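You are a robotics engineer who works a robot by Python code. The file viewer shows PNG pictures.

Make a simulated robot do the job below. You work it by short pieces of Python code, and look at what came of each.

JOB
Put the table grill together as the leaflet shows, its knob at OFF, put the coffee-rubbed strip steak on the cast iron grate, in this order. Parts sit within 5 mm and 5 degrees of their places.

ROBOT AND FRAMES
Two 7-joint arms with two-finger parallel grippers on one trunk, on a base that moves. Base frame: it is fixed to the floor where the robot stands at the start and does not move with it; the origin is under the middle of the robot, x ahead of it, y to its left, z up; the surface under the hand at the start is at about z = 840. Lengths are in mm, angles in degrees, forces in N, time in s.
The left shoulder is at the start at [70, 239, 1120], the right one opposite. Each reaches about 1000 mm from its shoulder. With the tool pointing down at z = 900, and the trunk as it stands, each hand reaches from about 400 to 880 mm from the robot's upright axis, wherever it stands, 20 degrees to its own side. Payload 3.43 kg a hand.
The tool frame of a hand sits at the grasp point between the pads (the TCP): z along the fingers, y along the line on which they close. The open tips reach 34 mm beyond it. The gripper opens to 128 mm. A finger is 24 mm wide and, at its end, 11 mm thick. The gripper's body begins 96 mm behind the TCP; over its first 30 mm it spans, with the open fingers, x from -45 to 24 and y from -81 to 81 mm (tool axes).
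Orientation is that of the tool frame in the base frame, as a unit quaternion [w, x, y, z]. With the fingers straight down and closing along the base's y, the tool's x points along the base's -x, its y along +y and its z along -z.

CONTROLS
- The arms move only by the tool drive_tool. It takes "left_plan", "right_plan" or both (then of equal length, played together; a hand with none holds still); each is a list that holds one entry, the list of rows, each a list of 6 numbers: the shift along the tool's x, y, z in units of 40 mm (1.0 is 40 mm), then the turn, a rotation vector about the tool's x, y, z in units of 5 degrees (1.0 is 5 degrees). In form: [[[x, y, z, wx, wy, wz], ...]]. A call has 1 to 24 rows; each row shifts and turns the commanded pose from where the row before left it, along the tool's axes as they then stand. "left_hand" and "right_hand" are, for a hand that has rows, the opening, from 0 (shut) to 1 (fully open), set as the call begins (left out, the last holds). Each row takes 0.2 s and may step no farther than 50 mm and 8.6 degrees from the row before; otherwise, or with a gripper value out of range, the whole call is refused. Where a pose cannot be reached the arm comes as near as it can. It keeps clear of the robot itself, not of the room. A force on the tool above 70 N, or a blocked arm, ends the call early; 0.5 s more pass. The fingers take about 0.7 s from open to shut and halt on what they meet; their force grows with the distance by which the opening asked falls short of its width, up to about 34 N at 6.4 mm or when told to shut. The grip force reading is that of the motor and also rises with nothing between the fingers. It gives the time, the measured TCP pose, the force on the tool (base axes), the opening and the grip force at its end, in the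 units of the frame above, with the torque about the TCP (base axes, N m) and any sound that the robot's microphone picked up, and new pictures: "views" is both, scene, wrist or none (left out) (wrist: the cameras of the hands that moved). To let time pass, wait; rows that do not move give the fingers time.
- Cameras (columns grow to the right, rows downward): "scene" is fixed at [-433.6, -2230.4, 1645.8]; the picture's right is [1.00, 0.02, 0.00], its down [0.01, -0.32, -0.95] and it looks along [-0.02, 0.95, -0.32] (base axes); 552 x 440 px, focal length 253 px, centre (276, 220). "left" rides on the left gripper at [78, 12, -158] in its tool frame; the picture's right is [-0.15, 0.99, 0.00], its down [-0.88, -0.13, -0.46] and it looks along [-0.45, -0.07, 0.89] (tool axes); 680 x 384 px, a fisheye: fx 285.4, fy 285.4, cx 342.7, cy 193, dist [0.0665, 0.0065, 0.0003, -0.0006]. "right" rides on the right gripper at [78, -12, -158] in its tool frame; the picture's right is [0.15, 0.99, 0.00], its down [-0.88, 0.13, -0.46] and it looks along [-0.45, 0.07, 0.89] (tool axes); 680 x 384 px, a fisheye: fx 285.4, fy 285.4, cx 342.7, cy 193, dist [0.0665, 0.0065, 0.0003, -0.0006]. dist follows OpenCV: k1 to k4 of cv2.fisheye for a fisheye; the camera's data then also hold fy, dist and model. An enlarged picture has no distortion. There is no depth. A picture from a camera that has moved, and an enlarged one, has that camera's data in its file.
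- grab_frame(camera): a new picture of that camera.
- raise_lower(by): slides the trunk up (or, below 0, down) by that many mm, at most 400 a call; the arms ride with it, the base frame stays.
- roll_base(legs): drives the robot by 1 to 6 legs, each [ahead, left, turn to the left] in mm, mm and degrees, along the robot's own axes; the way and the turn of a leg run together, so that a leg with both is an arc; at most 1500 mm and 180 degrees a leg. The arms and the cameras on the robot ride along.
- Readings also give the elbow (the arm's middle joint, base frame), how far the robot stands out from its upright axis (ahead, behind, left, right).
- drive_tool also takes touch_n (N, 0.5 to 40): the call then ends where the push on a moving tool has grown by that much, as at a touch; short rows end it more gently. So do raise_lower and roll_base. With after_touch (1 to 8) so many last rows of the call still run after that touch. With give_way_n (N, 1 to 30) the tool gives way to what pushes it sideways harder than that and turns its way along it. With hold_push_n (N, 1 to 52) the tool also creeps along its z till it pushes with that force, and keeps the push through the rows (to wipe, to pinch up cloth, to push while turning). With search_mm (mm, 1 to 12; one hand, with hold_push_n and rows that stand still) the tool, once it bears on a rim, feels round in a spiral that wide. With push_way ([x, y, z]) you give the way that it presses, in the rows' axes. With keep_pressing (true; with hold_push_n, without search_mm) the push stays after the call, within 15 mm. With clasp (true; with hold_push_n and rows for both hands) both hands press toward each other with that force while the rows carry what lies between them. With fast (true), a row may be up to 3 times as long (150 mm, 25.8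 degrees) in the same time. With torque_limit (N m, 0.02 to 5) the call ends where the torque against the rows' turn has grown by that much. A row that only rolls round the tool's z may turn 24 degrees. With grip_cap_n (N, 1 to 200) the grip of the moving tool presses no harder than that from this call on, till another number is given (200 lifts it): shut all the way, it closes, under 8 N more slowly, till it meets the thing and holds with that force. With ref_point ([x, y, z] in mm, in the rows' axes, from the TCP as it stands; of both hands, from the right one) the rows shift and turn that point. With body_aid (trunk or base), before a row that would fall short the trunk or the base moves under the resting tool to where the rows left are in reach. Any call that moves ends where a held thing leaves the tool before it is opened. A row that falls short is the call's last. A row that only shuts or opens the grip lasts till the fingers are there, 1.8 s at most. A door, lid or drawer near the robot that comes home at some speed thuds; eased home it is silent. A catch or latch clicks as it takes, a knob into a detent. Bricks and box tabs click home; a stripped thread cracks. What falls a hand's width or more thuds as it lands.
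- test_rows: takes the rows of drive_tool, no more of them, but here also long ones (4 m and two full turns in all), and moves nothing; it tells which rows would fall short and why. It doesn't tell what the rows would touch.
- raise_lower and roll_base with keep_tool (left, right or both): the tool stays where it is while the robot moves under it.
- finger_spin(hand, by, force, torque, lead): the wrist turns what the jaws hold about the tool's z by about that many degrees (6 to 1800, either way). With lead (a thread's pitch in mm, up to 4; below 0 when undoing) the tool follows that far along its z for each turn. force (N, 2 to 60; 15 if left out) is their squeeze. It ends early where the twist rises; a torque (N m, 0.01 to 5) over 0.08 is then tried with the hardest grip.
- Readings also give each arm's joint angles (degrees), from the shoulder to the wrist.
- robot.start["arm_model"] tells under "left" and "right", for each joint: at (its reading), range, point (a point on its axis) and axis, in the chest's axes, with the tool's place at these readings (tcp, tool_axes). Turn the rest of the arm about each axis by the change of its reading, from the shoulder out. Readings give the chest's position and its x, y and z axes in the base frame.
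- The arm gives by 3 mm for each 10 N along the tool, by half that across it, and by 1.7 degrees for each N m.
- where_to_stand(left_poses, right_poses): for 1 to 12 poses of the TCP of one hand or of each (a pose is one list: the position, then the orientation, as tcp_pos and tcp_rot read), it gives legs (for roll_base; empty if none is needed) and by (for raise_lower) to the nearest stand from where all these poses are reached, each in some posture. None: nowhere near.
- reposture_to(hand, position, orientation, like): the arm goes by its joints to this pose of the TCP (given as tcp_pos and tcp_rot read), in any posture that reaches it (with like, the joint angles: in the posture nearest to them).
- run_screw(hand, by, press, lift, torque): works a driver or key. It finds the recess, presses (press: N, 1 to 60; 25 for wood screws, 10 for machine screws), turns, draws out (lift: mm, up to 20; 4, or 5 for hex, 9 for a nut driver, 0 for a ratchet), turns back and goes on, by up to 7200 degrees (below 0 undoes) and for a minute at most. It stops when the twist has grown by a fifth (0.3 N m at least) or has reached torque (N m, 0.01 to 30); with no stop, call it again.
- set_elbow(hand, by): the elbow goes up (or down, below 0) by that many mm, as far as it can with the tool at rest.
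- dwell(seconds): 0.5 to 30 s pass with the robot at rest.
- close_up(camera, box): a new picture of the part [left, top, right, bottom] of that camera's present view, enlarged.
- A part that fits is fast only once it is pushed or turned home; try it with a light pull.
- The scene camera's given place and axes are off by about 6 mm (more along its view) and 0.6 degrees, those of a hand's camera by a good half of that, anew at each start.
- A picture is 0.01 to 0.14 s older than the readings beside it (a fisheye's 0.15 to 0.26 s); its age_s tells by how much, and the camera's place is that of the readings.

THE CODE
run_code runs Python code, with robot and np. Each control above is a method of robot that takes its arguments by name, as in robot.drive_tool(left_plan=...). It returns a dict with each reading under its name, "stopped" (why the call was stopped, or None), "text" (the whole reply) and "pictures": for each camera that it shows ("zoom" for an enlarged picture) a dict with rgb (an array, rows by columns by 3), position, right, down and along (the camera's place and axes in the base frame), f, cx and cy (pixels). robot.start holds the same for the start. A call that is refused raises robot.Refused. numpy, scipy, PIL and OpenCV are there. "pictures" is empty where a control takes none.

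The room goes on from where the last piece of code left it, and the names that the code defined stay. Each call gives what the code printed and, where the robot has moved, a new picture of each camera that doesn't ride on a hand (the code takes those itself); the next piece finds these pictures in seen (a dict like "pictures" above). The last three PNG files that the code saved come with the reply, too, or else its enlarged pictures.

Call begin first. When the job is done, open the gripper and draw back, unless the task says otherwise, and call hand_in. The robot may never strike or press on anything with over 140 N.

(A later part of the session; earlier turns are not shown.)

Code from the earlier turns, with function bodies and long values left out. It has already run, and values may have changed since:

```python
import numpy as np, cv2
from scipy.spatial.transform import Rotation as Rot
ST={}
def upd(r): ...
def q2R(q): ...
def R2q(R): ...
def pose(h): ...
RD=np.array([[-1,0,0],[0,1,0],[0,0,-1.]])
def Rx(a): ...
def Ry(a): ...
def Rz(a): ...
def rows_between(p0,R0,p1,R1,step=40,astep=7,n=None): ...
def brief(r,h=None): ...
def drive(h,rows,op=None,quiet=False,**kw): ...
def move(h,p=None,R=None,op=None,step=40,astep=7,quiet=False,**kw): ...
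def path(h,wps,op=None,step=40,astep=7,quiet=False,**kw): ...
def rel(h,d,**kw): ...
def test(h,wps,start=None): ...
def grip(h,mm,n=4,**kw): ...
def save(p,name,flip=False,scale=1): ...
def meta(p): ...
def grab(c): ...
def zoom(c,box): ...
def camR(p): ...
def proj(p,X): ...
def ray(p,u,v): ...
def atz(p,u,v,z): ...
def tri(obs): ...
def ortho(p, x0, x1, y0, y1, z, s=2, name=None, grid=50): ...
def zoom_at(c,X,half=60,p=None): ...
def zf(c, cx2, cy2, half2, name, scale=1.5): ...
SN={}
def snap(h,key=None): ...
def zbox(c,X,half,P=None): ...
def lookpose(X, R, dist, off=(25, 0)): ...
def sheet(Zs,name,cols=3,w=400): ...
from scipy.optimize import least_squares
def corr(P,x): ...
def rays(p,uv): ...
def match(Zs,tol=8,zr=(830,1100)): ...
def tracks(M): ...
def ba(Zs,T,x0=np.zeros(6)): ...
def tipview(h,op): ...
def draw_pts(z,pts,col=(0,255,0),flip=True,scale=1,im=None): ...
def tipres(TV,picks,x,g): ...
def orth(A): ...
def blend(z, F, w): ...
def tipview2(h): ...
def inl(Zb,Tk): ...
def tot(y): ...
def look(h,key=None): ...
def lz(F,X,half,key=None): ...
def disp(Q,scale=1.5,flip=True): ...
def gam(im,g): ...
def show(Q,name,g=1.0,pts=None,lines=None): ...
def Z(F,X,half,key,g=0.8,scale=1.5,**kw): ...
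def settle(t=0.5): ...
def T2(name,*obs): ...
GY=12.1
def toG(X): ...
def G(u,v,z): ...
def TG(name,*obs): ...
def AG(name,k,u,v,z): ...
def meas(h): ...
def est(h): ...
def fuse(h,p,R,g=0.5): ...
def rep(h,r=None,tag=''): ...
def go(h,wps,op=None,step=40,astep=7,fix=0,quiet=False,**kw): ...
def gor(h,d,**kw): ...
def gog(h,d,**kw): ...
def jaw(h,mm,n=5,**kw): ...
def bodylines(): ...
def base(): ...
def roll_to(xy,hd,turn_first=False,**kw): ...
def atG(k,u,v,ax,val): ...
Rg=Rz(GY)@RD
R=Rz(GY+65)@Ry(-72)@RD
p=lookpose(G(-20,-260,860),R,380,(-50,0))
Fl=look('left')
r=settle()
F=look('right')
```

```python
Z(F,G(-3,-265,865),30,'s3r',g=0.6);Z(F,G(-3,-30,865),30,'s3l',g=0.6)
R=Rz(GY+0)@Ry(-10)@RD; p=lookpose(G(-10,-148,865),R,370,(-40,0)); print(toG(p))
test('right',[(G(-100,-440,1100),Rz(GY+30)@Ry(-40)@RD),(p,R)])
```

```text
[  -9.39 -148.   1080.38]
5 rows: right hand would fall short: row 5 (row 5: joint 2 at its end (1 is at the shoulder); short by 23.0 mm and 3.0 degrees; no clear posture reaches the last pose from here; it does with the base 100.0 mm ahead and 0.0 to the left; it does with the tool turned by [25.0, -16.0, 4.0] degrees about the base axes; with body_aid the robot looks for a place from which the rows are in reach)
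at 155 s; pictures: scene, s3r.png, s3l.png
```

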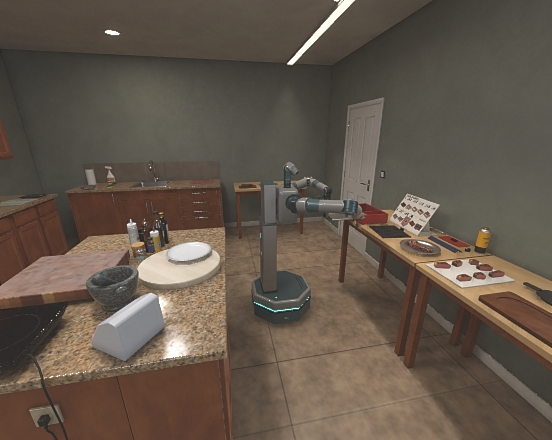

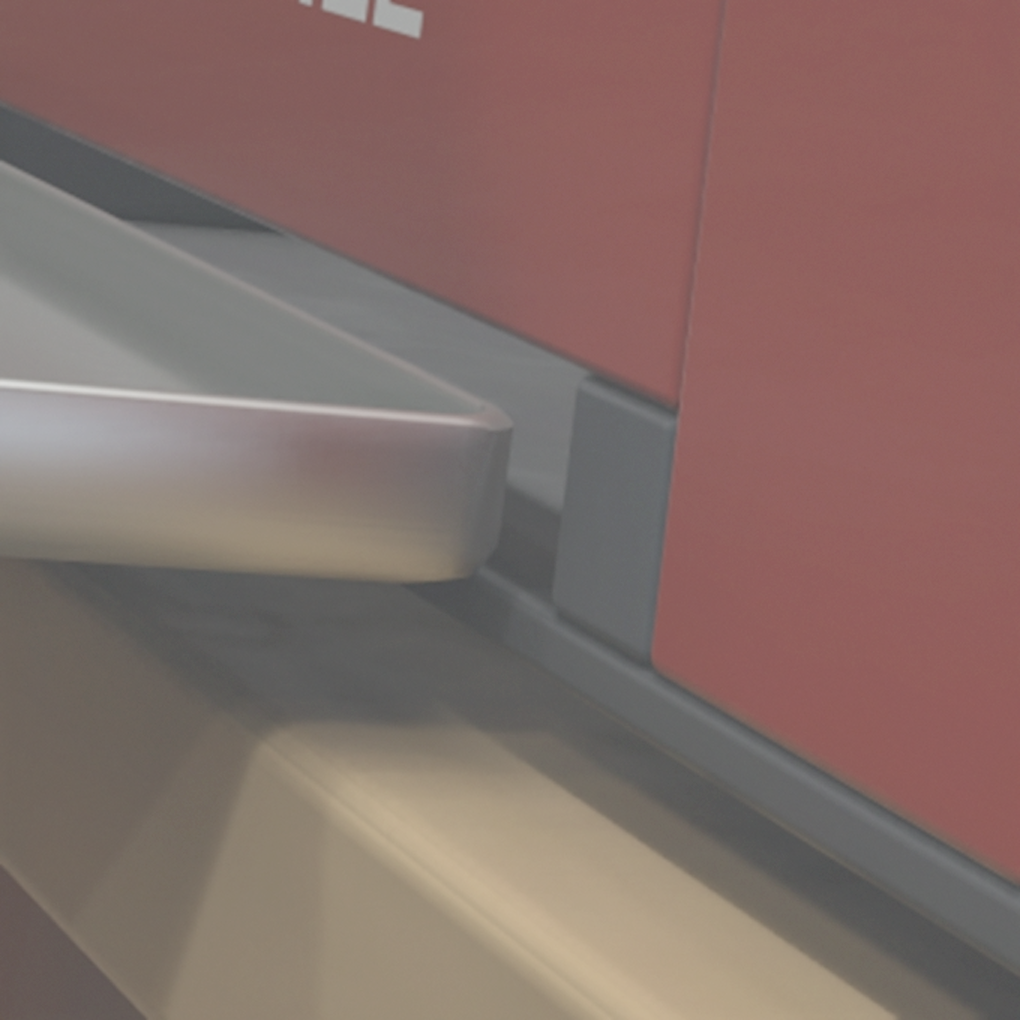

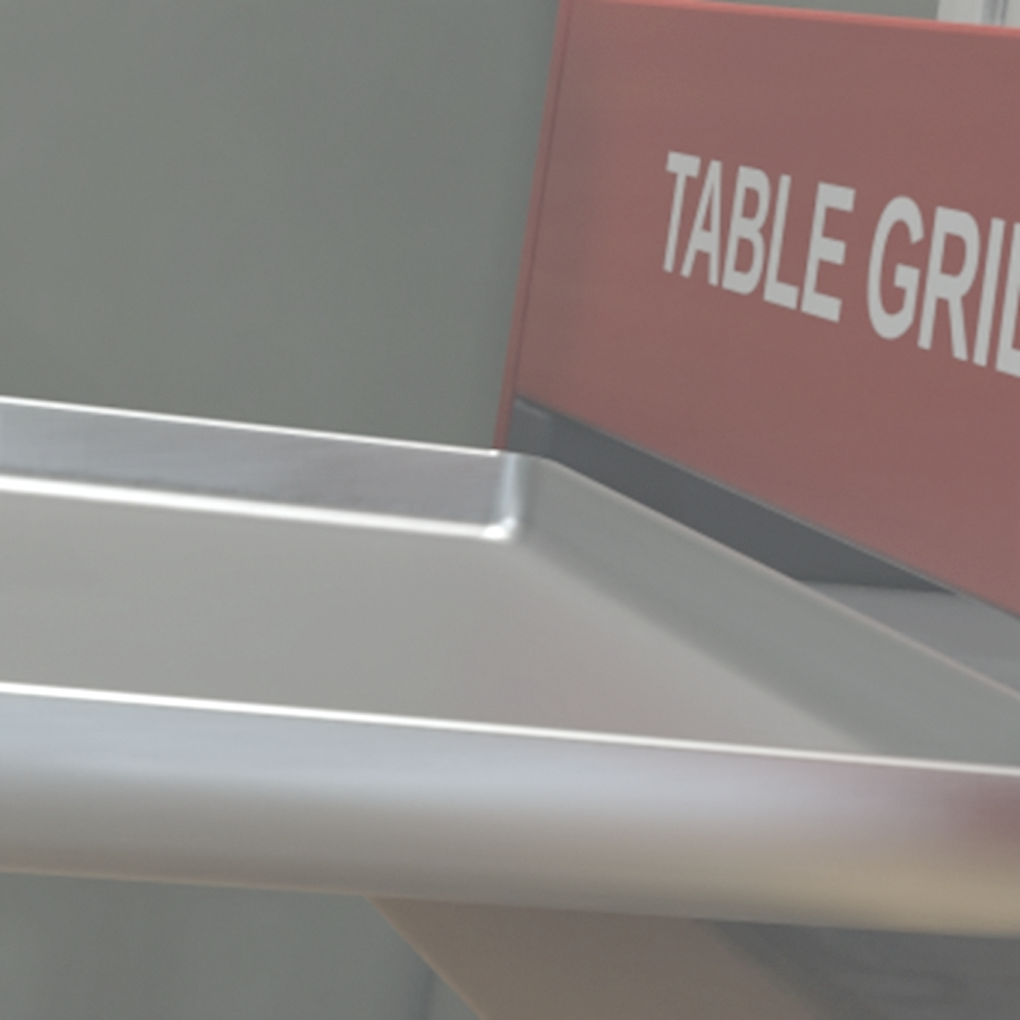

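```python
print('slot TR',atG('s3r',585,372,1,-268.3),'BR',atG('s3r',552,608,1,-268.3),'TL',atG('s3l',553,411,1,-28))
print('tray right rim',atG('s3r',470,424,1,-264.2),'bottom',atG('s3r',420,583,1,-261),'nose',atG('s3r',512,427,1,-260))
print('tray left rim',atG('s3l',495,450,1,-32))
R=Rz(GY+0)@Ry(-15)@RD; p=lookpose(G(-10,-275,865),R,370,(-40,0)); print(toG(p))
test('right',[(G(-100,-440,1100),Rz(GY+30)@Ry(-40)@RD),(p,R)])
```

```text
slot TR [   1.78 -268.3   876.65] BR [   1.28 -268.3   855.09] TL [ -0.28 -28.   877.56]
tray right rim [  -7.54 -264.2   870.43] bottom [  -9.15 -261.    855.07] nose [  -1.03 -260.    869.7 ]
tray left rim [ -9.57 -32.   871.33]
[ -28.16 -275.   1079.61]
4 rows: every row is in reach
at 155 s; pictures: scene
```

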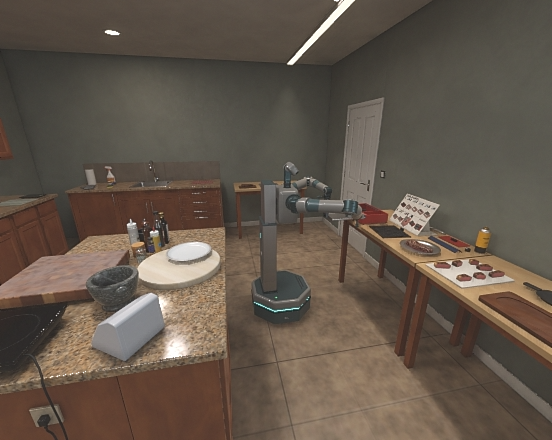

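```python
gog('left',[-4,0,3],step=3); settle()
F=look('right'); Z(F,G(-3,-265,865),30,'s4r',g=0.6)
go('right',[(G(-100,-440,1100),Rz(GY+30)@Ry(-40)@RD),(p,R)]); settle()
F=look('right'); Z(F,G(-10,-268,865),35,'s4t',g=0.6);Z(F,G(-10,-28,865),35,'s4tl',g=0.6);
```

```text
left p [  7.2 203.8 897.8] G [-262.3 -148.4  897.8] F [-0.5, 0.5, -2.9] T [-0.03, 0.28, 0.01] op 39.6 gf 34.0
 right p [ 262.1  128.7 1079.2] G [ -28.8 -275.2 1079.2] F [0.1, 0.2, -0.7] T [-0.02, -0.01, 0.03] op 128.0 gf 0.1
at 161 s; pictures: scene, s4r.png, s4t.png, s4tl.png
```

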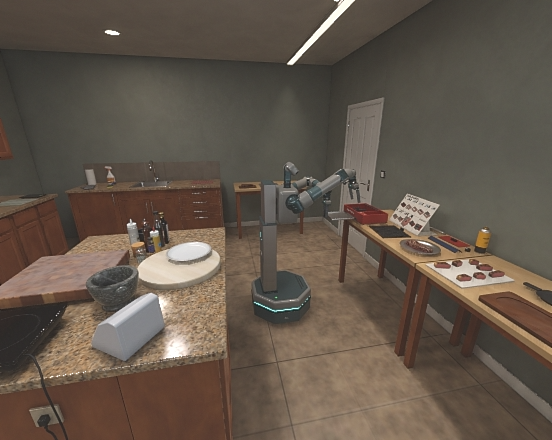

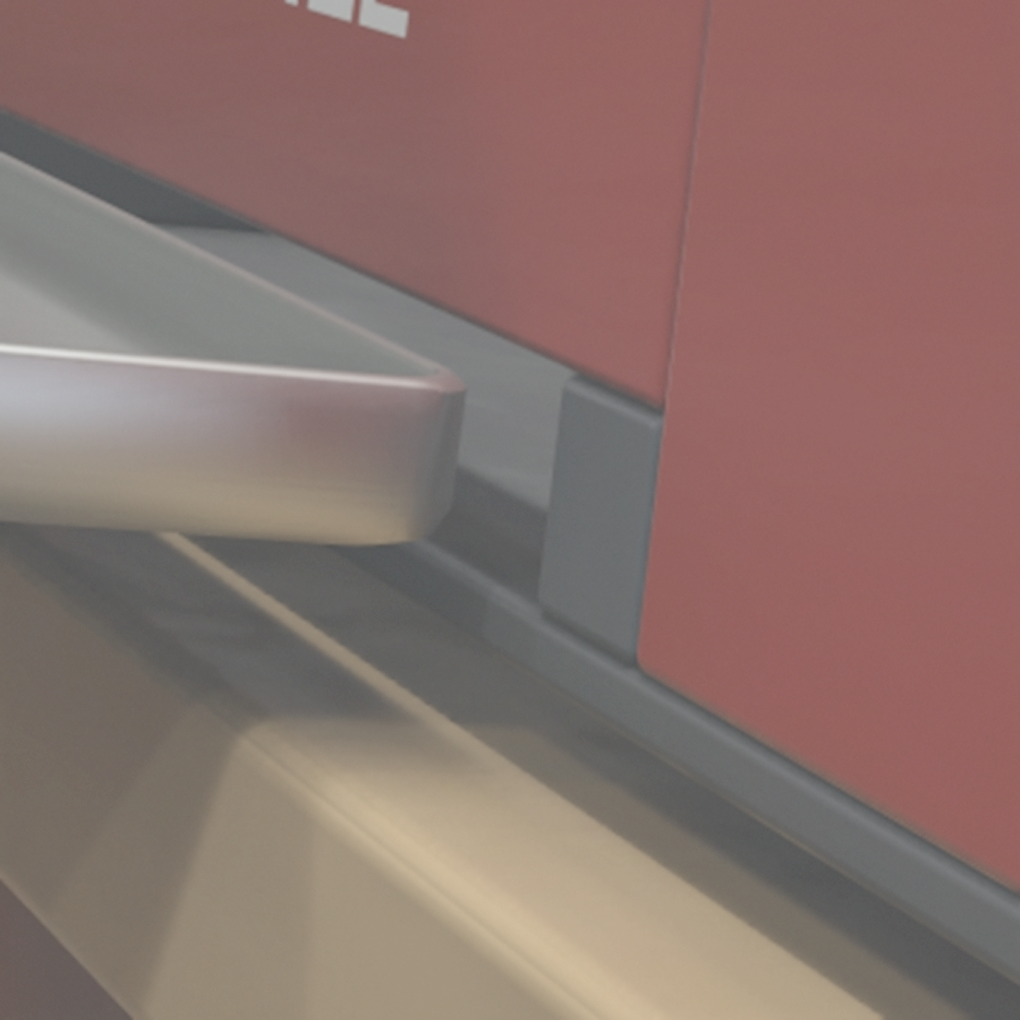

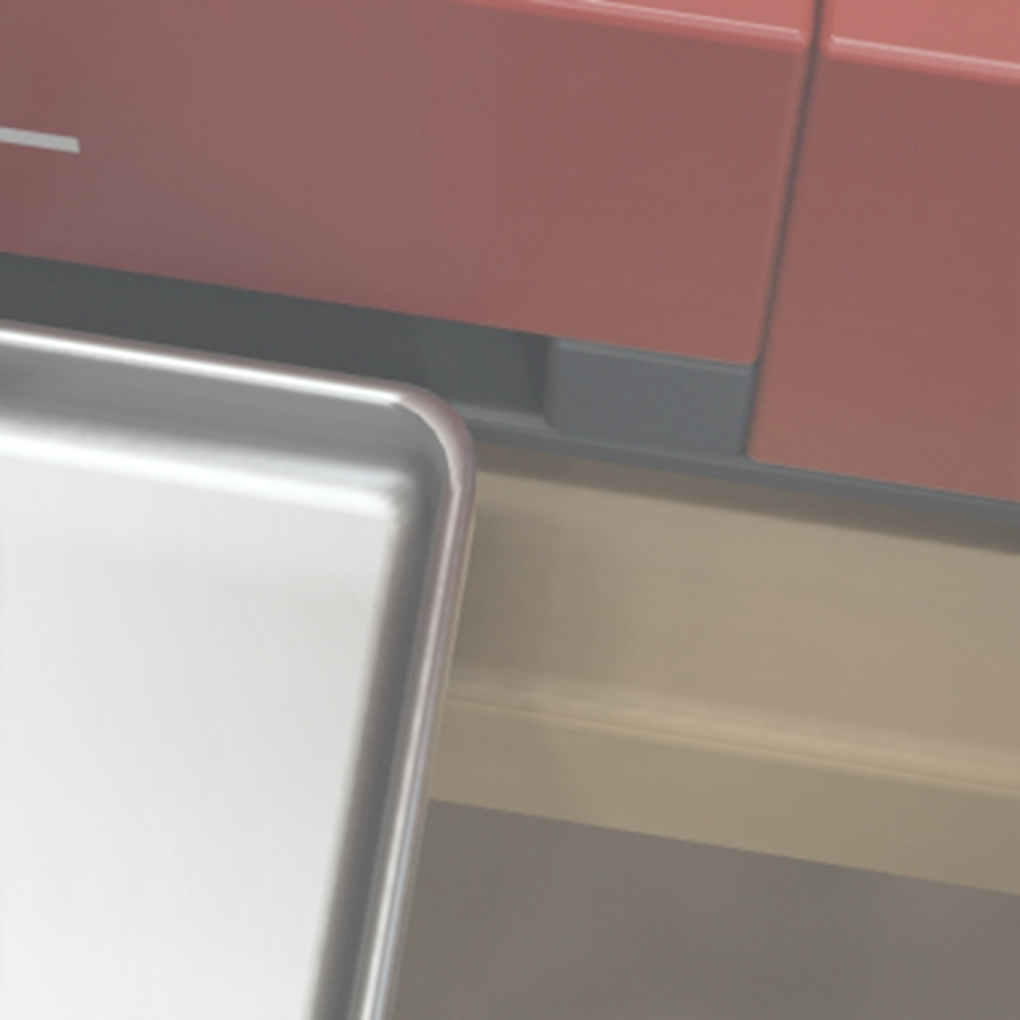

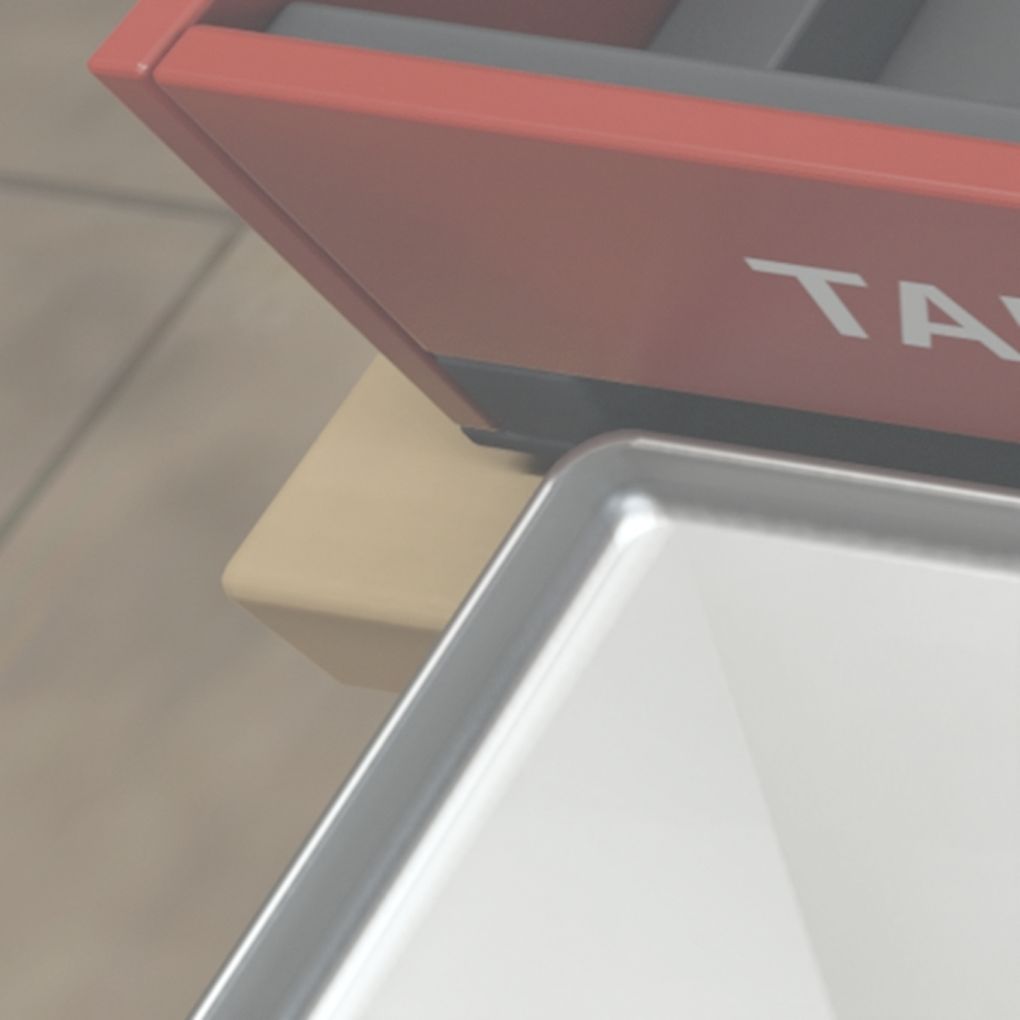

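```python
print('slot TR',atG('s4r',569,372,1,-268.3),'BR',atG('s4r',538,608,1,-268.3))
print('tray right rim',atG('s4r',425,386,1,-264.2),'bottom',atG('s4r',370,546,1,-261))
print('top: rail',atG('s4t',549,338,2,877),'tray edge',atG('s4t',474,490,2,873),atG('s4t',388,1015,2,873))
print('top left: rail',atG('s4tl',572,377,2,877),'tray edge',atG('s4tl',545,477,2,873),atG('s4tl',190,1015,2,873),'nose',atG('s4tl',700,437,2,873),atG('s4t',350,373,2,873))
print('front face',atG('s4tl',435,354,2,877),atG('s4t',757,363,2,877))
```

```text
slot TR [   1.57 -268.3   876.61] BR [   1.27 -268.3   855.06]
tray right rim [ -11.25 -264.2   873.64] bottom [ -13.35 -261.    858.19]
top: rail [  -0.09 -270.06  877.  ] tray edge [ -13.69 -265.32  873.  ] [ -58.24 -265.6   873.  ]
top left: rail [ -1.47 -31.28 877.  ] tray edge [-13.23 -33.07 873.  ] [-78.82 -32.79 873.  ] nose [ -4.95 -48.99 873.  ] [  -4.72 -252.04  873.  ]
front face [ -1.3  -12.36 877.  ] [   0.66 -289.53  877.  ]
at 161 s; pictures: none, as the robot has not moved
```

```python
Rside=Rz(GY+45)@Ry(-45)@RD; pside=lookpose(G(0,-250,870),Rside,450,(-50,0)); print(toG(pside))
go('right',(pside,Rside))
r=gog('left',[40,-0.6,0],step=4,touch_n=4)
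if not r['stopped']:
    r=gog('left',[110,0,-0.7],step=5,touch_n=4)
r=settle(); rep('left',r)
F=look('right'); show(disp(F,2),'r.png',lines=bodylines())
```

```text
[-132.   -382.   1096.27]
 right p [ 184.2    2.3 1096.3] G [-131.5 -382.5 1096.3] F [-0.1, -0.8, 0.3] T [0.04, -0.02, 0.04] op 128.0 gf 0.0
 left p [ 45.9 212.4 897.6] G [-222.7 -148.1  897.6] F [0.5, -0.3, -2.4] T [-0.07, 0.28, 0.02] op 39.6 gf 34.5
 left p [153.5 234.8 896.7] G [-112.8 -148.8  896.7] F [0.2, 0.4, -2.8] T [-0.08, 0.3, -0.01] op 39.6 gf 33.8
 left p [153.5 234.8 896.7] G [-112.8 -148.8  896.7] F [0.2, 0.1, -2.0] T [-0.07, 0.26, -0.02] op 39.6 gf 34.3
at 172 s; pictures: scene, r.png
```

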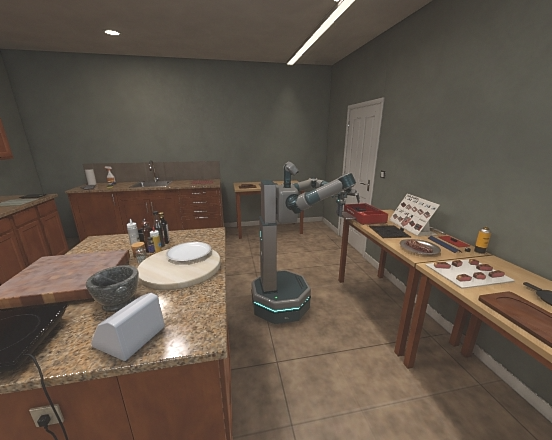

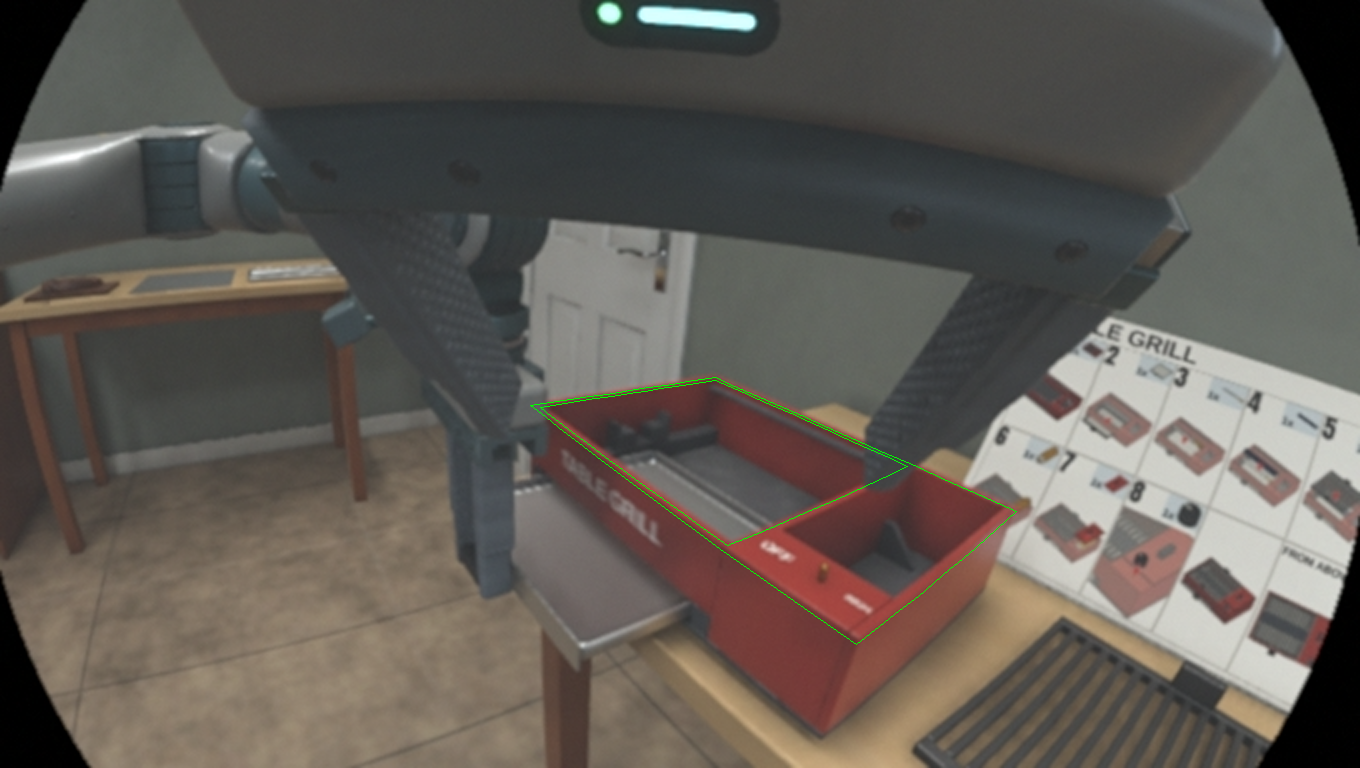

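```python
r=go('left',(G(-25,-148.4,895.5),Rg),step=5,touch_n=4)
if not r['stopped']:
    r=go('left',(G(-11,-148.4,895.0),Rg),step=1.5,touch_n=3)
r=settle(); rep('left',r)
F=look('right'); Z(F,G(0,-200,870),70,'s5',g=0.6);Z(F,G(0,-268,865),25,'s5r',g=0.6);
```

```text
left p [239.4 253.3 895.6] G [ -24.9 -148.6  895.6] F [0.5, -0.3, -1.8] T [-0.08, 0.27, -0.02] op 39.6 gf 33.8
 left p [246.  254.7 895.7] G [ -18.2 -148.7  895.7] F [-0.4, 0.0, -2.3] T [-0.07, 0.27, 0.1] op 39.6 gf 34.2
   STOPPED: stopped in row 7 (left hand): the force on the tool changed by as much as was asked; the commanded pose now lies on the row's line, as far along as the tool got
   >> stopped in row 7 (left hand): the force on the tool changed by as much as was asked; the commanded pose now lies on the row's line, as far along as the tool got
 left p [246.  254.7 895.7] G [ -18.2 -148.7  895.7] F [-1.0, -0.7, -1.7] T [-0.08, 0.29, 0.07] op 39.6 gf 34.1
at 178 s; pictures: scene, s5.png, s5r.png
```

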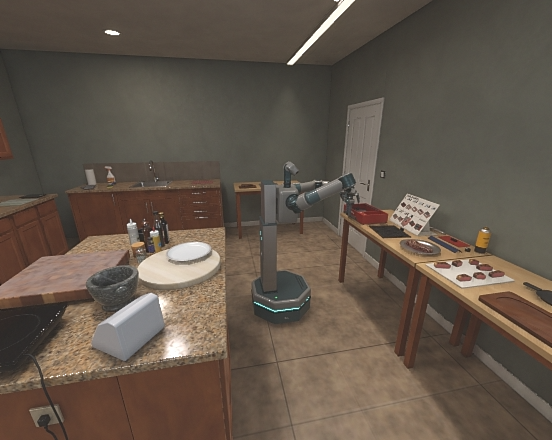

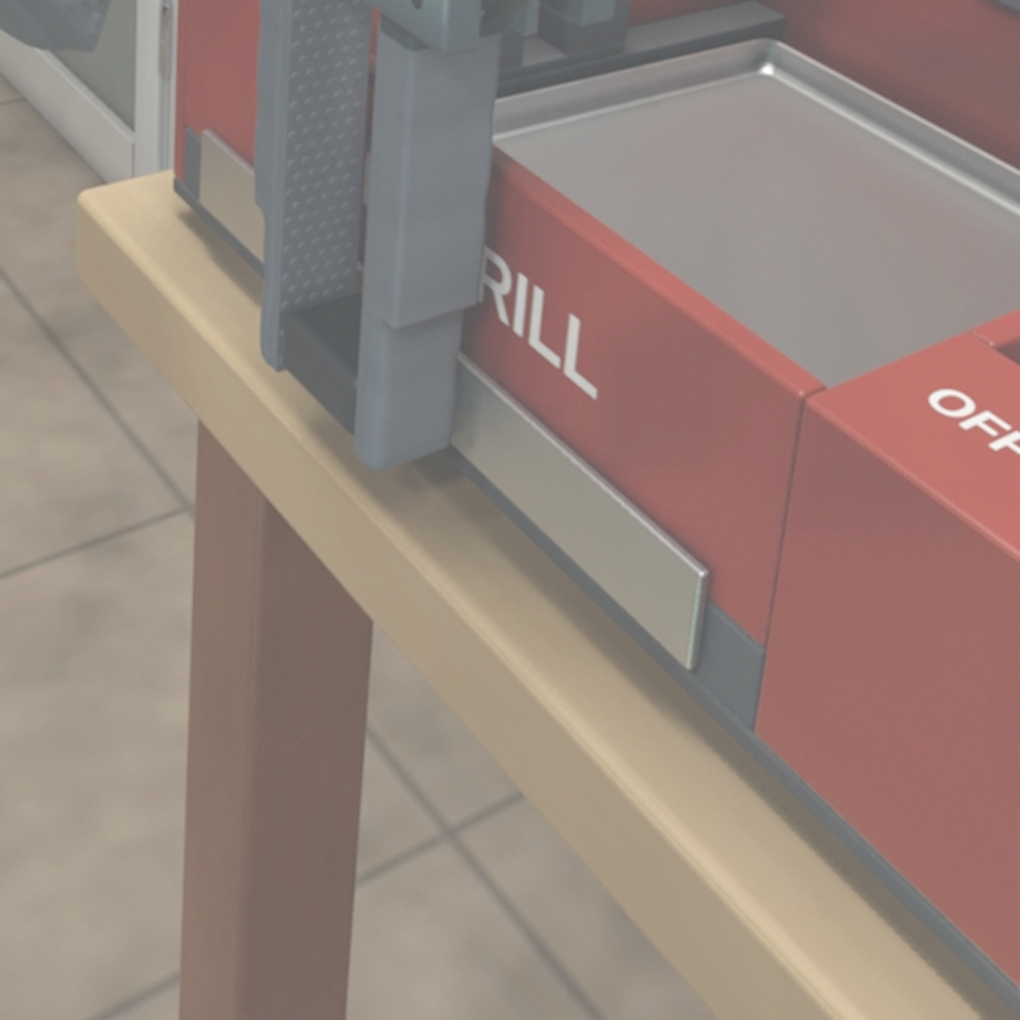

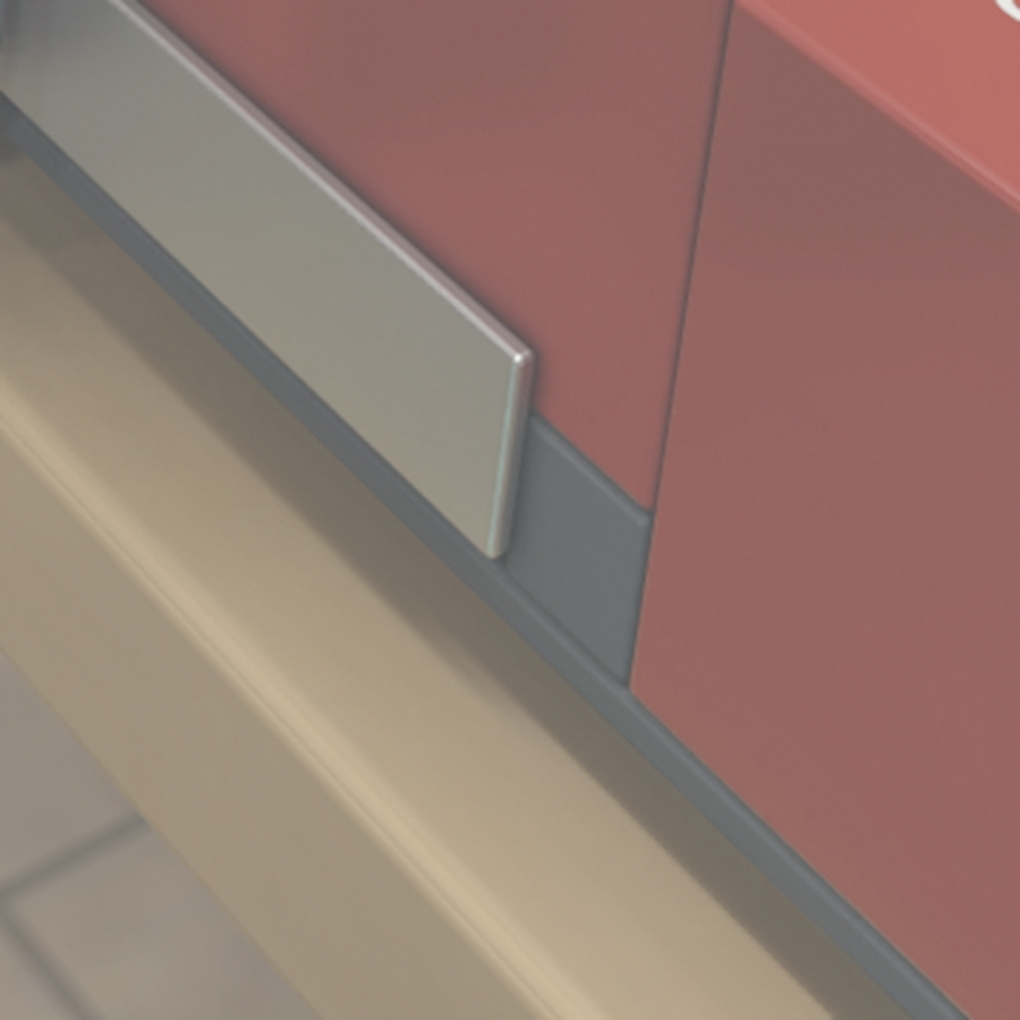

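```python
gog('left',[0,0,-2.3],step=1.2)
r=gog('left',[4,0,0],step=1,touch_n=7)
jaw('left',62,n=4)
gog('left',[-30,0,8],step=10)
go('left',(G(-60,-148,1100),Rg),op=128,step=25); settle()
F=look('right'); Z(F,G(0,-200,870),70,'s5',g=0.6)
F=look('left'); Z(F,G(20,-148,870),150,'s6',g=0.6,lines=bodylines());
```

```text
left p [245.4 254.5 893.4] G [ -18.8 -148.8  893.4] F [-0.3, -0.5, -2.5] T [-0.06, 0.27, 0.0] op 39.6 gf 33.8
 left p [246.3 253.6 893. ] G [ -18.1 -149.8  893. ] F [-1.2, -0.1, -2.5] T [0.03, 0.22, 0.03] op 39.6 gf 34.7
   STOPPED: stopped in row 4 (left hand): the force on the tool changed by as much as was asked; the commanded pose now lies on the row's line, as far along as the tool got
   >> stopped in row 4 (left hand): the force on the tool changed by as much as was asked; the commanded pose now lies on the row's line, as far along as the tool got
jaw left p [246.2 253.8 893.3] G [ -18.1 -149.6  893.3] F [-0.1, -0.5, 0.0] T [-0.02, 0.01, 0.01] op 61.3 gf 0.1
 left p [217.1 247.3 901.3] G [ -47.9 -149.8  901.3] F [-0.8, -0.1, -0.7] T [-0.03, -0.02, 0.01] op 61.3 gf 0.1
 left p [ 204.8  246.2 1100.9] G [ -60.2 -148.3 1100.9] F [-0.2, 0.2, 0.2] T [0.01, 0.02, -0.04] op 128.1 gf 0.1
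at 186 s; pictures: scene, s5.png, s6.png
```

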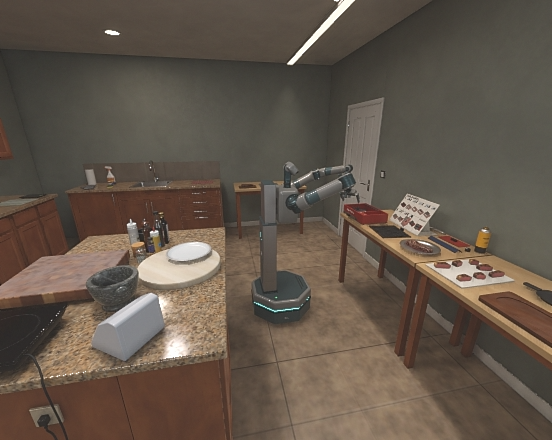

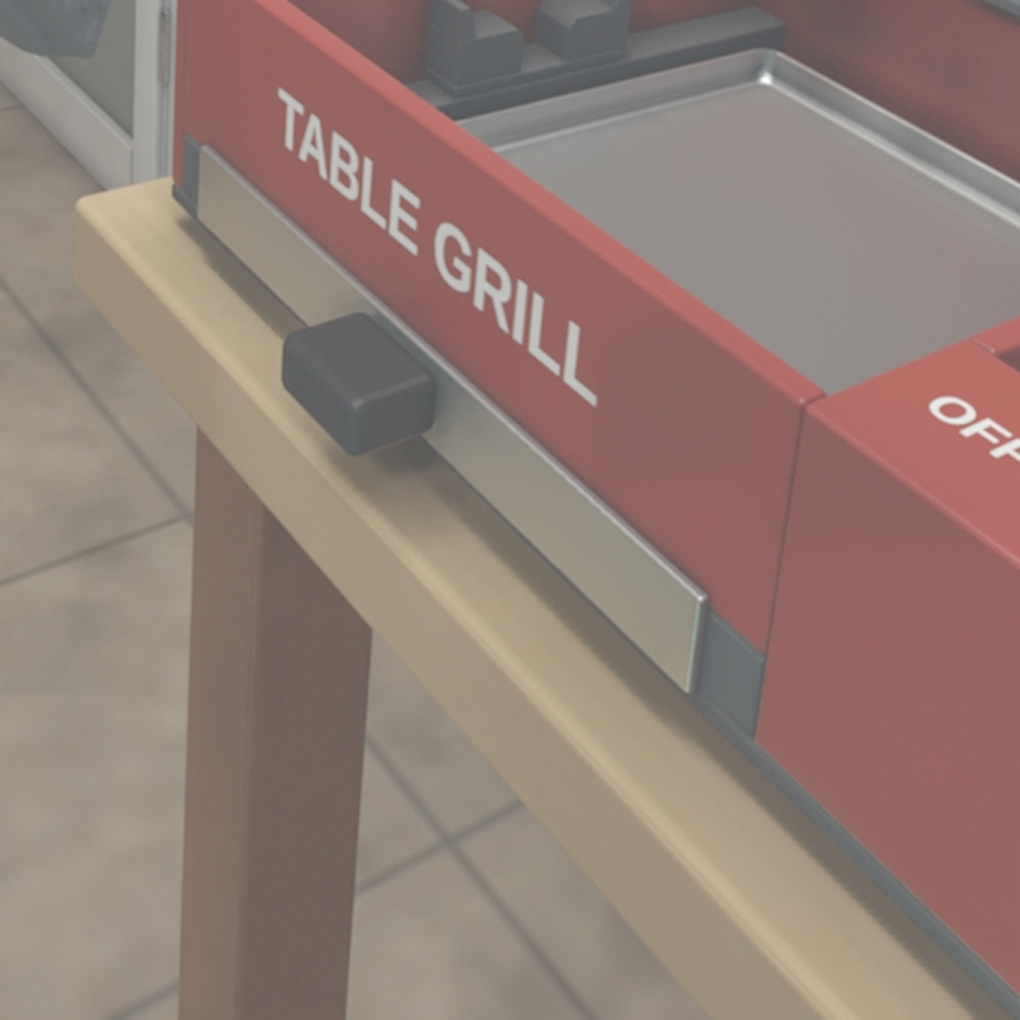

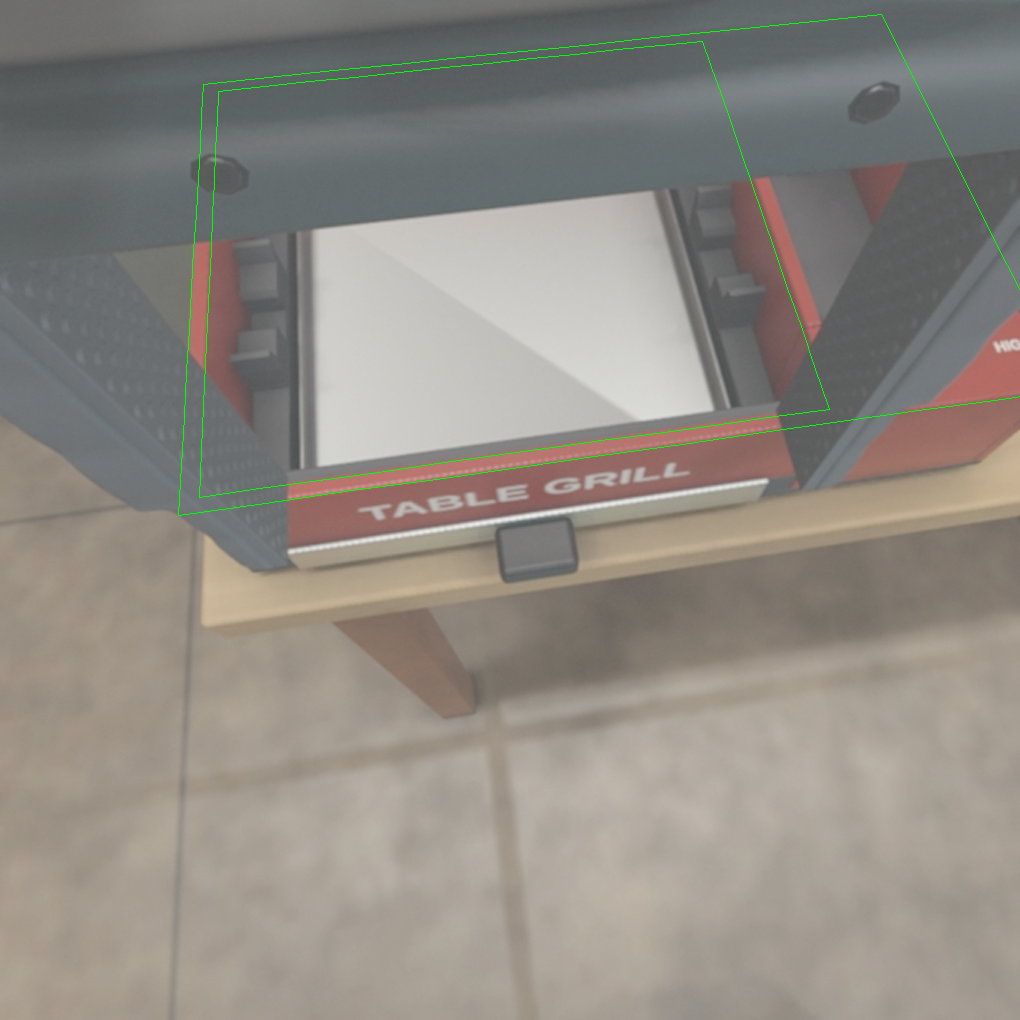

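```python
def body(x,y,z):
    b=base(); return np.r_[b[:2],0]+Rz(b[2])@np.array([x,y,z],float)
go('right',(body(560,-250,1220),Rz(GY)@Ry(-20)@RD))
go('left',(body(560,250,1220),Rz(GY)@Ry(-20)@RD))
roll_to(G(-330,-620,0),GY-2)
settle()
F=look('right','h1'); show(disp(F,2),'r.png')
F=look('left','h2'); show(disp(F,2),'l.png')
```

```text
right p [ 159.2 -208.8 1219.3] G [-200.2 -583.6 1219.3] F [0.2, 0.1, 0.0] T [-0.03, -0.01, 0.03] op 128.0 gf 0.1
 left p [  54.   281.9 1220.4] G [-200.2  -81.9 1220.4] F [0.7, -0.8, 0.4] T [-0.01, 0.01, 0.02] op 128.1 gf 0.1
base [  39.  -269.5   10.1] G [-330.46 -617.84    0.  ]
 left p [ 548.8   76.8 1221. ] G [ 240.6 -386.1 1221. ] F [0.4, 0.2, 0.4] T [0.03, -0.04, 0.02] op 128.1 gf 0.0
 right p [ 634.9 -418.6 1219.3] G [ 221.  -888.5 1219.3] F [0.0, -0.1, -0.7] T [0.01, 0.0, -0.01] op 128.0 gf 0.1
at 194 s; pictures: scene, r.png, l.png
```

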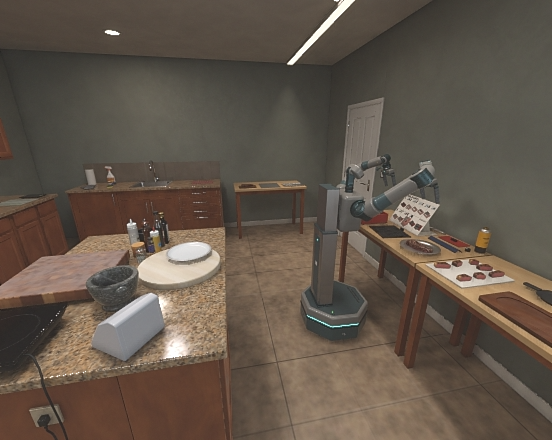

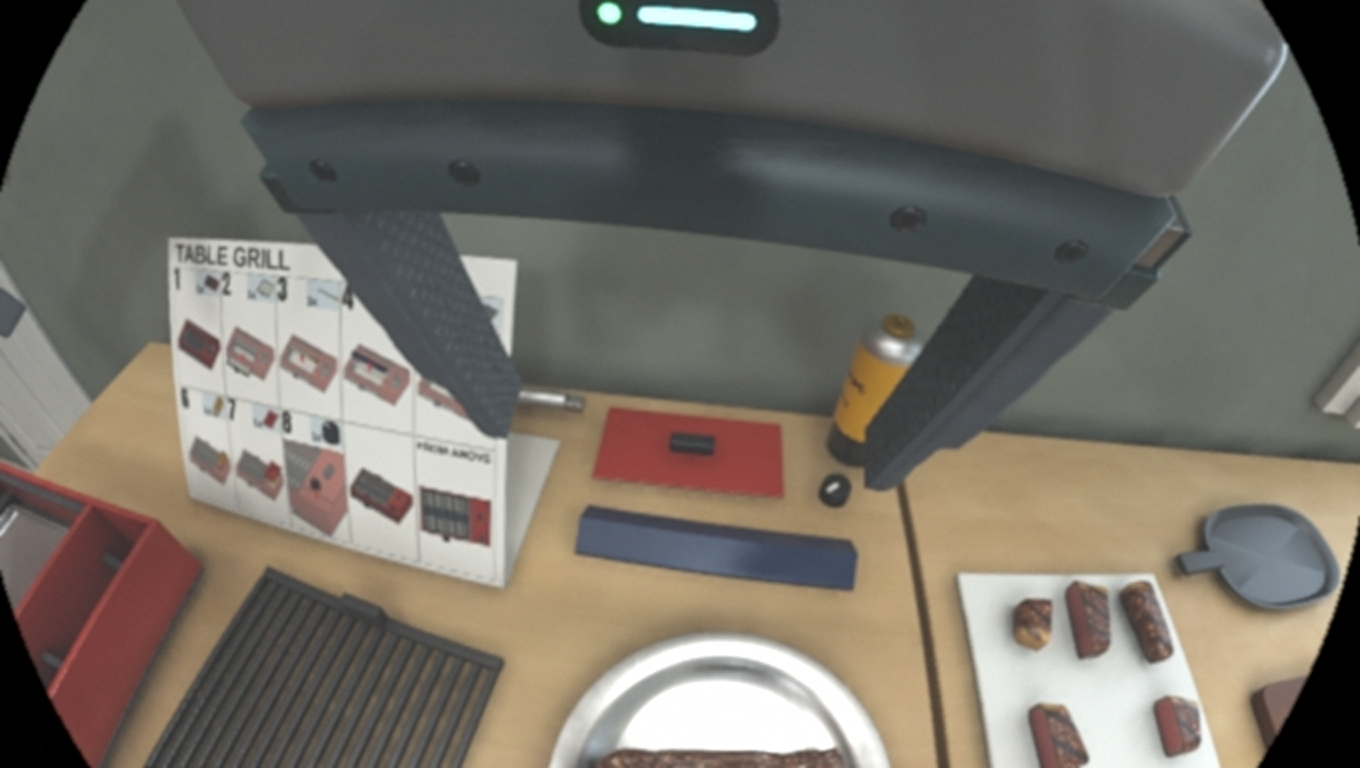

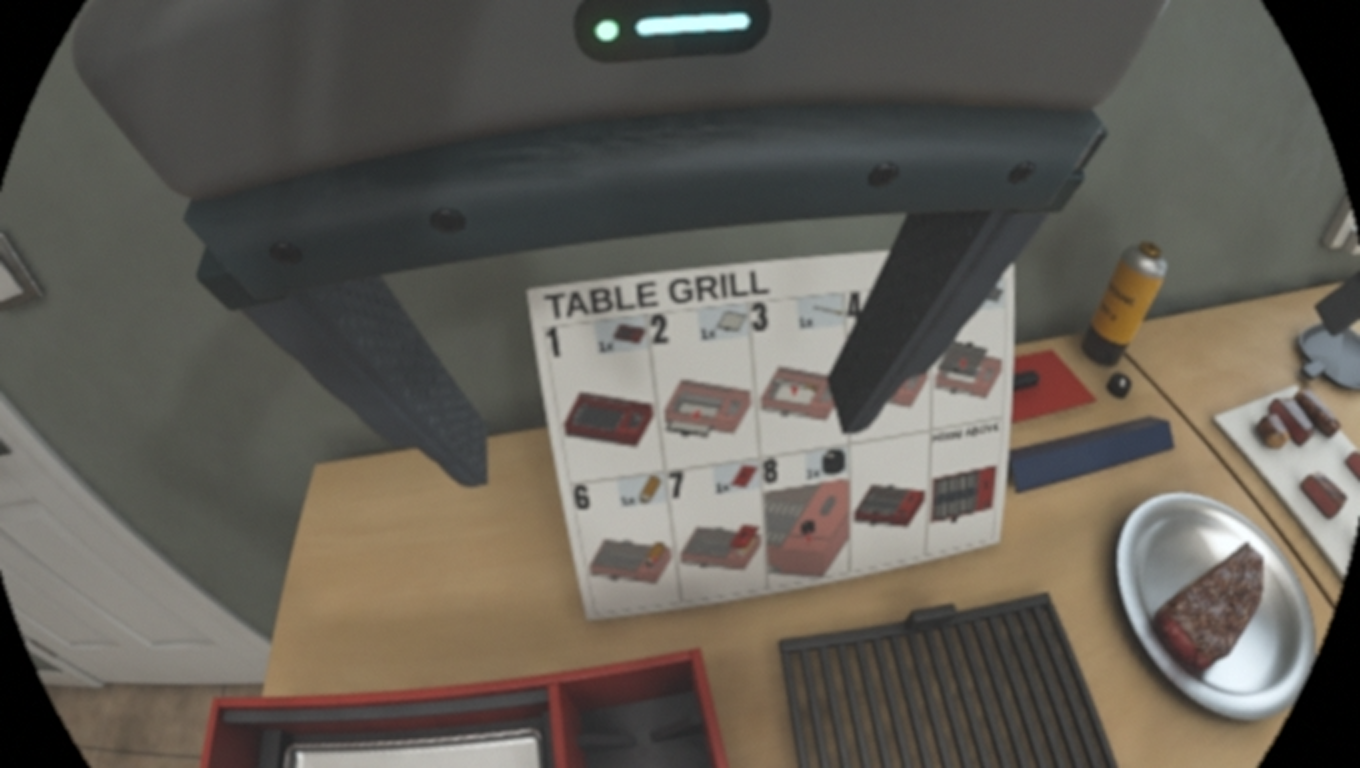

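```python
SN['h1d']=disp(SN['h1'],2);SN['h2d']=disp(SN['h2'],2)
TL_=T2('leaf top left',('h1d',168,238),('h2d',527,289))
BL_=T2('leaf bot left',('h1d',190,497),('h2d',587,620))
BR_=T2('leaf bot right',('h1d',503,588),('h2d',1000,542))
T2('can top',('h1d',898,322),('h2d',1150,248))
T2('knob',('h1d',835,486),('h2d',1120,382))
D=SN['h1d']
print('burner end',atz(D,585,403,850),'stand corner',atz(D,560,440,842),'table back',atz(D,600,393,840),atz(D,1000,432,840),atz(D,150,341,840),atz(SN['h2d'],316,464,840))
print('leaf top right',atz(D,517,260,TL_[2]))
```

```text
leaf top left [ 775.4  194.5 1106. ] [0.25, 0.25]
leaf bot left [628.9 170.5 844.6] [0.27, 0.27]
leaf bot right [ 695.5 -244.2  847.3] [0.69, 0.69]
can top [ 993.  -537.  1028.9] [1.13, 1.13]
knob [ 915.4 -523.1  859. ] [1.07, 1.07]
burner end [ 946.74 -218.07  850.  ] stand corner [ 888.42 -212.1   842.  ] table back [ 978.49 -223.64  840.  ] [1093.   -740.53  840.  ] [809.53 558.2  840.  ] [806.49 550.68 840.  ]
leaf top right [ 845.24 -220.39 1105.99]
at 194 s; pictures: none, as the robot has not moved
```

```python
print('floor/baseboard',toG(atz(SN['t1z'],770,450,0)),toG(atz(SN['t1z'],870,441,0)),toG(atz(SN['t4z'],200,610,0)))
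for n,X in [('TL',TL_),('BL',BL_),('BR',BR_),('TR',atz(D,517,260,1106)),('burner end',atz(D,585,403,850)),('stand',atz(D,560,440,842)),('edge',atz(D,600,393,840)),('can',[993,-537,1029]),('knob',[915.4,-523.1,859])]: print(n,toG(X))
for u,v in [(610,408),(781,424),(784,495),(593,476)]: print('cover',toG(atz(D,u,v,843)))
for u,v in [(575,553),(853,590),(586,507),(855,541)]: print('tent',toG(atz(D,u,v,841)))
R=Rz(GY+40)@Ry(-25)@RD; p=lookpose(G(565,-680,850),R,450,(-50,0)); print(toG(p))
test('right',[(p,R)])
```

```text
floor/baseboard [611.23 328.1    0.  ] [611.82 482.01   0.  ] [612.77 452.19   0.  ]
TL [ 486.84 -318.49 1105.99]
BL [ 338.61 -311.33  844.57]
BR [ 316.76 -730.73  847.35]
TR [ 468.15 -738.83 1106.  ]
burner end [ 567.9  -757.83  850.  ]
stand [ 512.12 -739.77  842.  ]
edge [ 597.78 -769.94  840.  ]
can [  546.28 -1079.37  1029.  ]
knob [  473.31 -1049.52   859.  ]
cover [ 570.95 -787.79  843.  ]
cover [ 574.59 -995.81  843.  ]
cover [ 468.51 -996.37  843.  ]
cover [ 466.11 -788.13  843.  ]
tent [ 370.21 -788.73  841.  ]
tent [  360.36 -1064.28   841.  ]
tent [ 426.2  -788.48  841.  ]
tent [  418.01 -1071.66   841.  ]
[ 489.91 -743.01 1126.48]
3 rows: right hand would fall short: row 3 (row 3: joint 7 at its end (1 is at the shoulder); short by 42.0 mm and 6.0 degrees; another posture of the arm reaches the last pose; with body_aid the robot looks for a place from which the rows are in reach)
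at 194 s; pictures: scene
```

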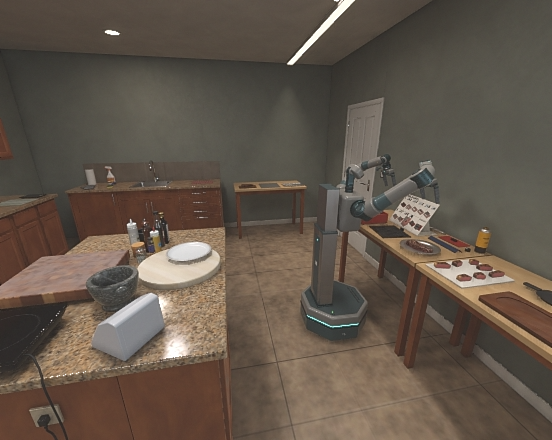

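```python
R=Rz(GY+15)@Rx(20)@RD; print(Rz(-GY)@R[:,2]); p=G(490,-900,1130)
test('right',[(p,R)])
```

```text
[-0.09  0.33 -0.94]
2 rows: right hand would fall short: row 2 (row 2: joint 7 at its end (1 is at the shoulder); short by 64.0 mm and 8.0 degrees; no clear posture reaches the last pose from here; it does with the base 100.0 mm ahead and 0.0 to the left and the trunk moved by 150.0; it does with the tool turned by [13.0, -25.0, -10.0] degrees about the base axes; with body_aid the robot looks for a place from which the rows are in reach)
at 194 s; pictures: scene
```

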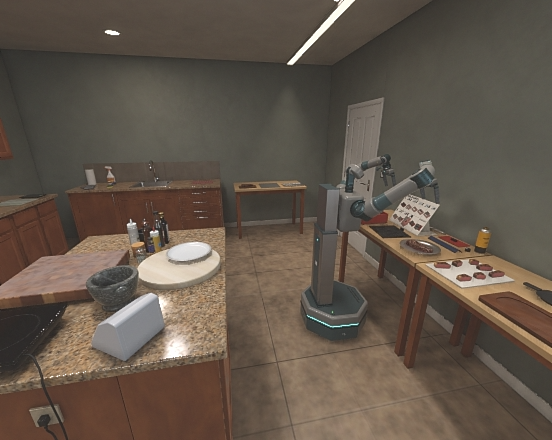

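```python
AM=robot.start['arm_model']
def chest():
    return np.array(ST['chest position'],float), orth(np.array(ST['chest axes'],float).T)
def fk(h,q,ch=None):
    m=AM[h]; cp,cR=ch or chest(); R=np.eye(3); t=np.zeros(3); pts=[]
    for i in range(7):
        P=np.array(m['point'][i]); a=np.array(m['axis'][i]); a=a/np.linalg.norm(a)
        pts.append(R@P+t)
        Ri=Rot.from_rotvec(a*np.radians(q[i]-m['at'][i])).as_matrix()
        t=t+R@(P-Ri@P); R=R@Ri
    p=R@np.array(m['tcp'])+t; Rt=R@orth(np.array(m['tool_axes']).T)
    return cp+cR@p, cR@Rt, np.array([cp+cR@x for x in pts])
for h in ('left','right'):
    p,R,pts=fk(h,ST[h+'_joint angles']); print(p,pose(h)[0],pts[3],ST[h+'_elbow'],np.degrees(Rot.from_matrix(R@pose(h)[1].T).magnitude()),ST[h+'_joint angles'])
print(ST['chest position'],ST['chest axes'],ST['trunk travel left (down, up)'])
def ik(h,p,R,q0=None,ch=None,w=0.02):
    q0=np.array(ST[h+'_joint angles'] if q0 is None else q0,float); rg=np.array(AM[h]['range'])
    def f(q):
        pp,RR,_=fk(h,q,ch); return np.r_[pp-p,np.degrees(Rot.from_matrix(RR@R.T).as_rotvec())*5,w*(q-q0)]
    s=least_squares(f,np.clip(q0,rg[:,0]+1.01,rg[:,1]-1.01),bounds=(rg[:,0]+1,rg[:,1]-1)); 
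    return s.x,np.linalg.norm(f(s.x)[:6])
```

```text
[ 544.67   74.91 1222.77] [ 548.5   76.1 1221. ] [ 275.13  306.18 1308.68] [274.9, 306.3, 1306.6] 0.33095476073782654 [124.6, 46.1, -84.9, 106.0, -75.5, 101.9, -118.5]
[ 630.54 -418.71 1221.21] [ 634.7 -417.9 1219.4] [ 381.95 -723.4  1403.7 ] [383.1, -725.3, 1399.1] 0.19331538961441389 [148.9, 42.3, -119.9, 106.7, -63.8, 81.1, -125.1]
[44.9, -268.7, 1123.8] [[0.9846, 0.1748, -0.0034], [-0.1748, 0.9846, 0.0], [0.0034, 0.0006, 1.0]] [-604.0, 336.0]
at 194 s; pictures: none, as the robot has not moved
```

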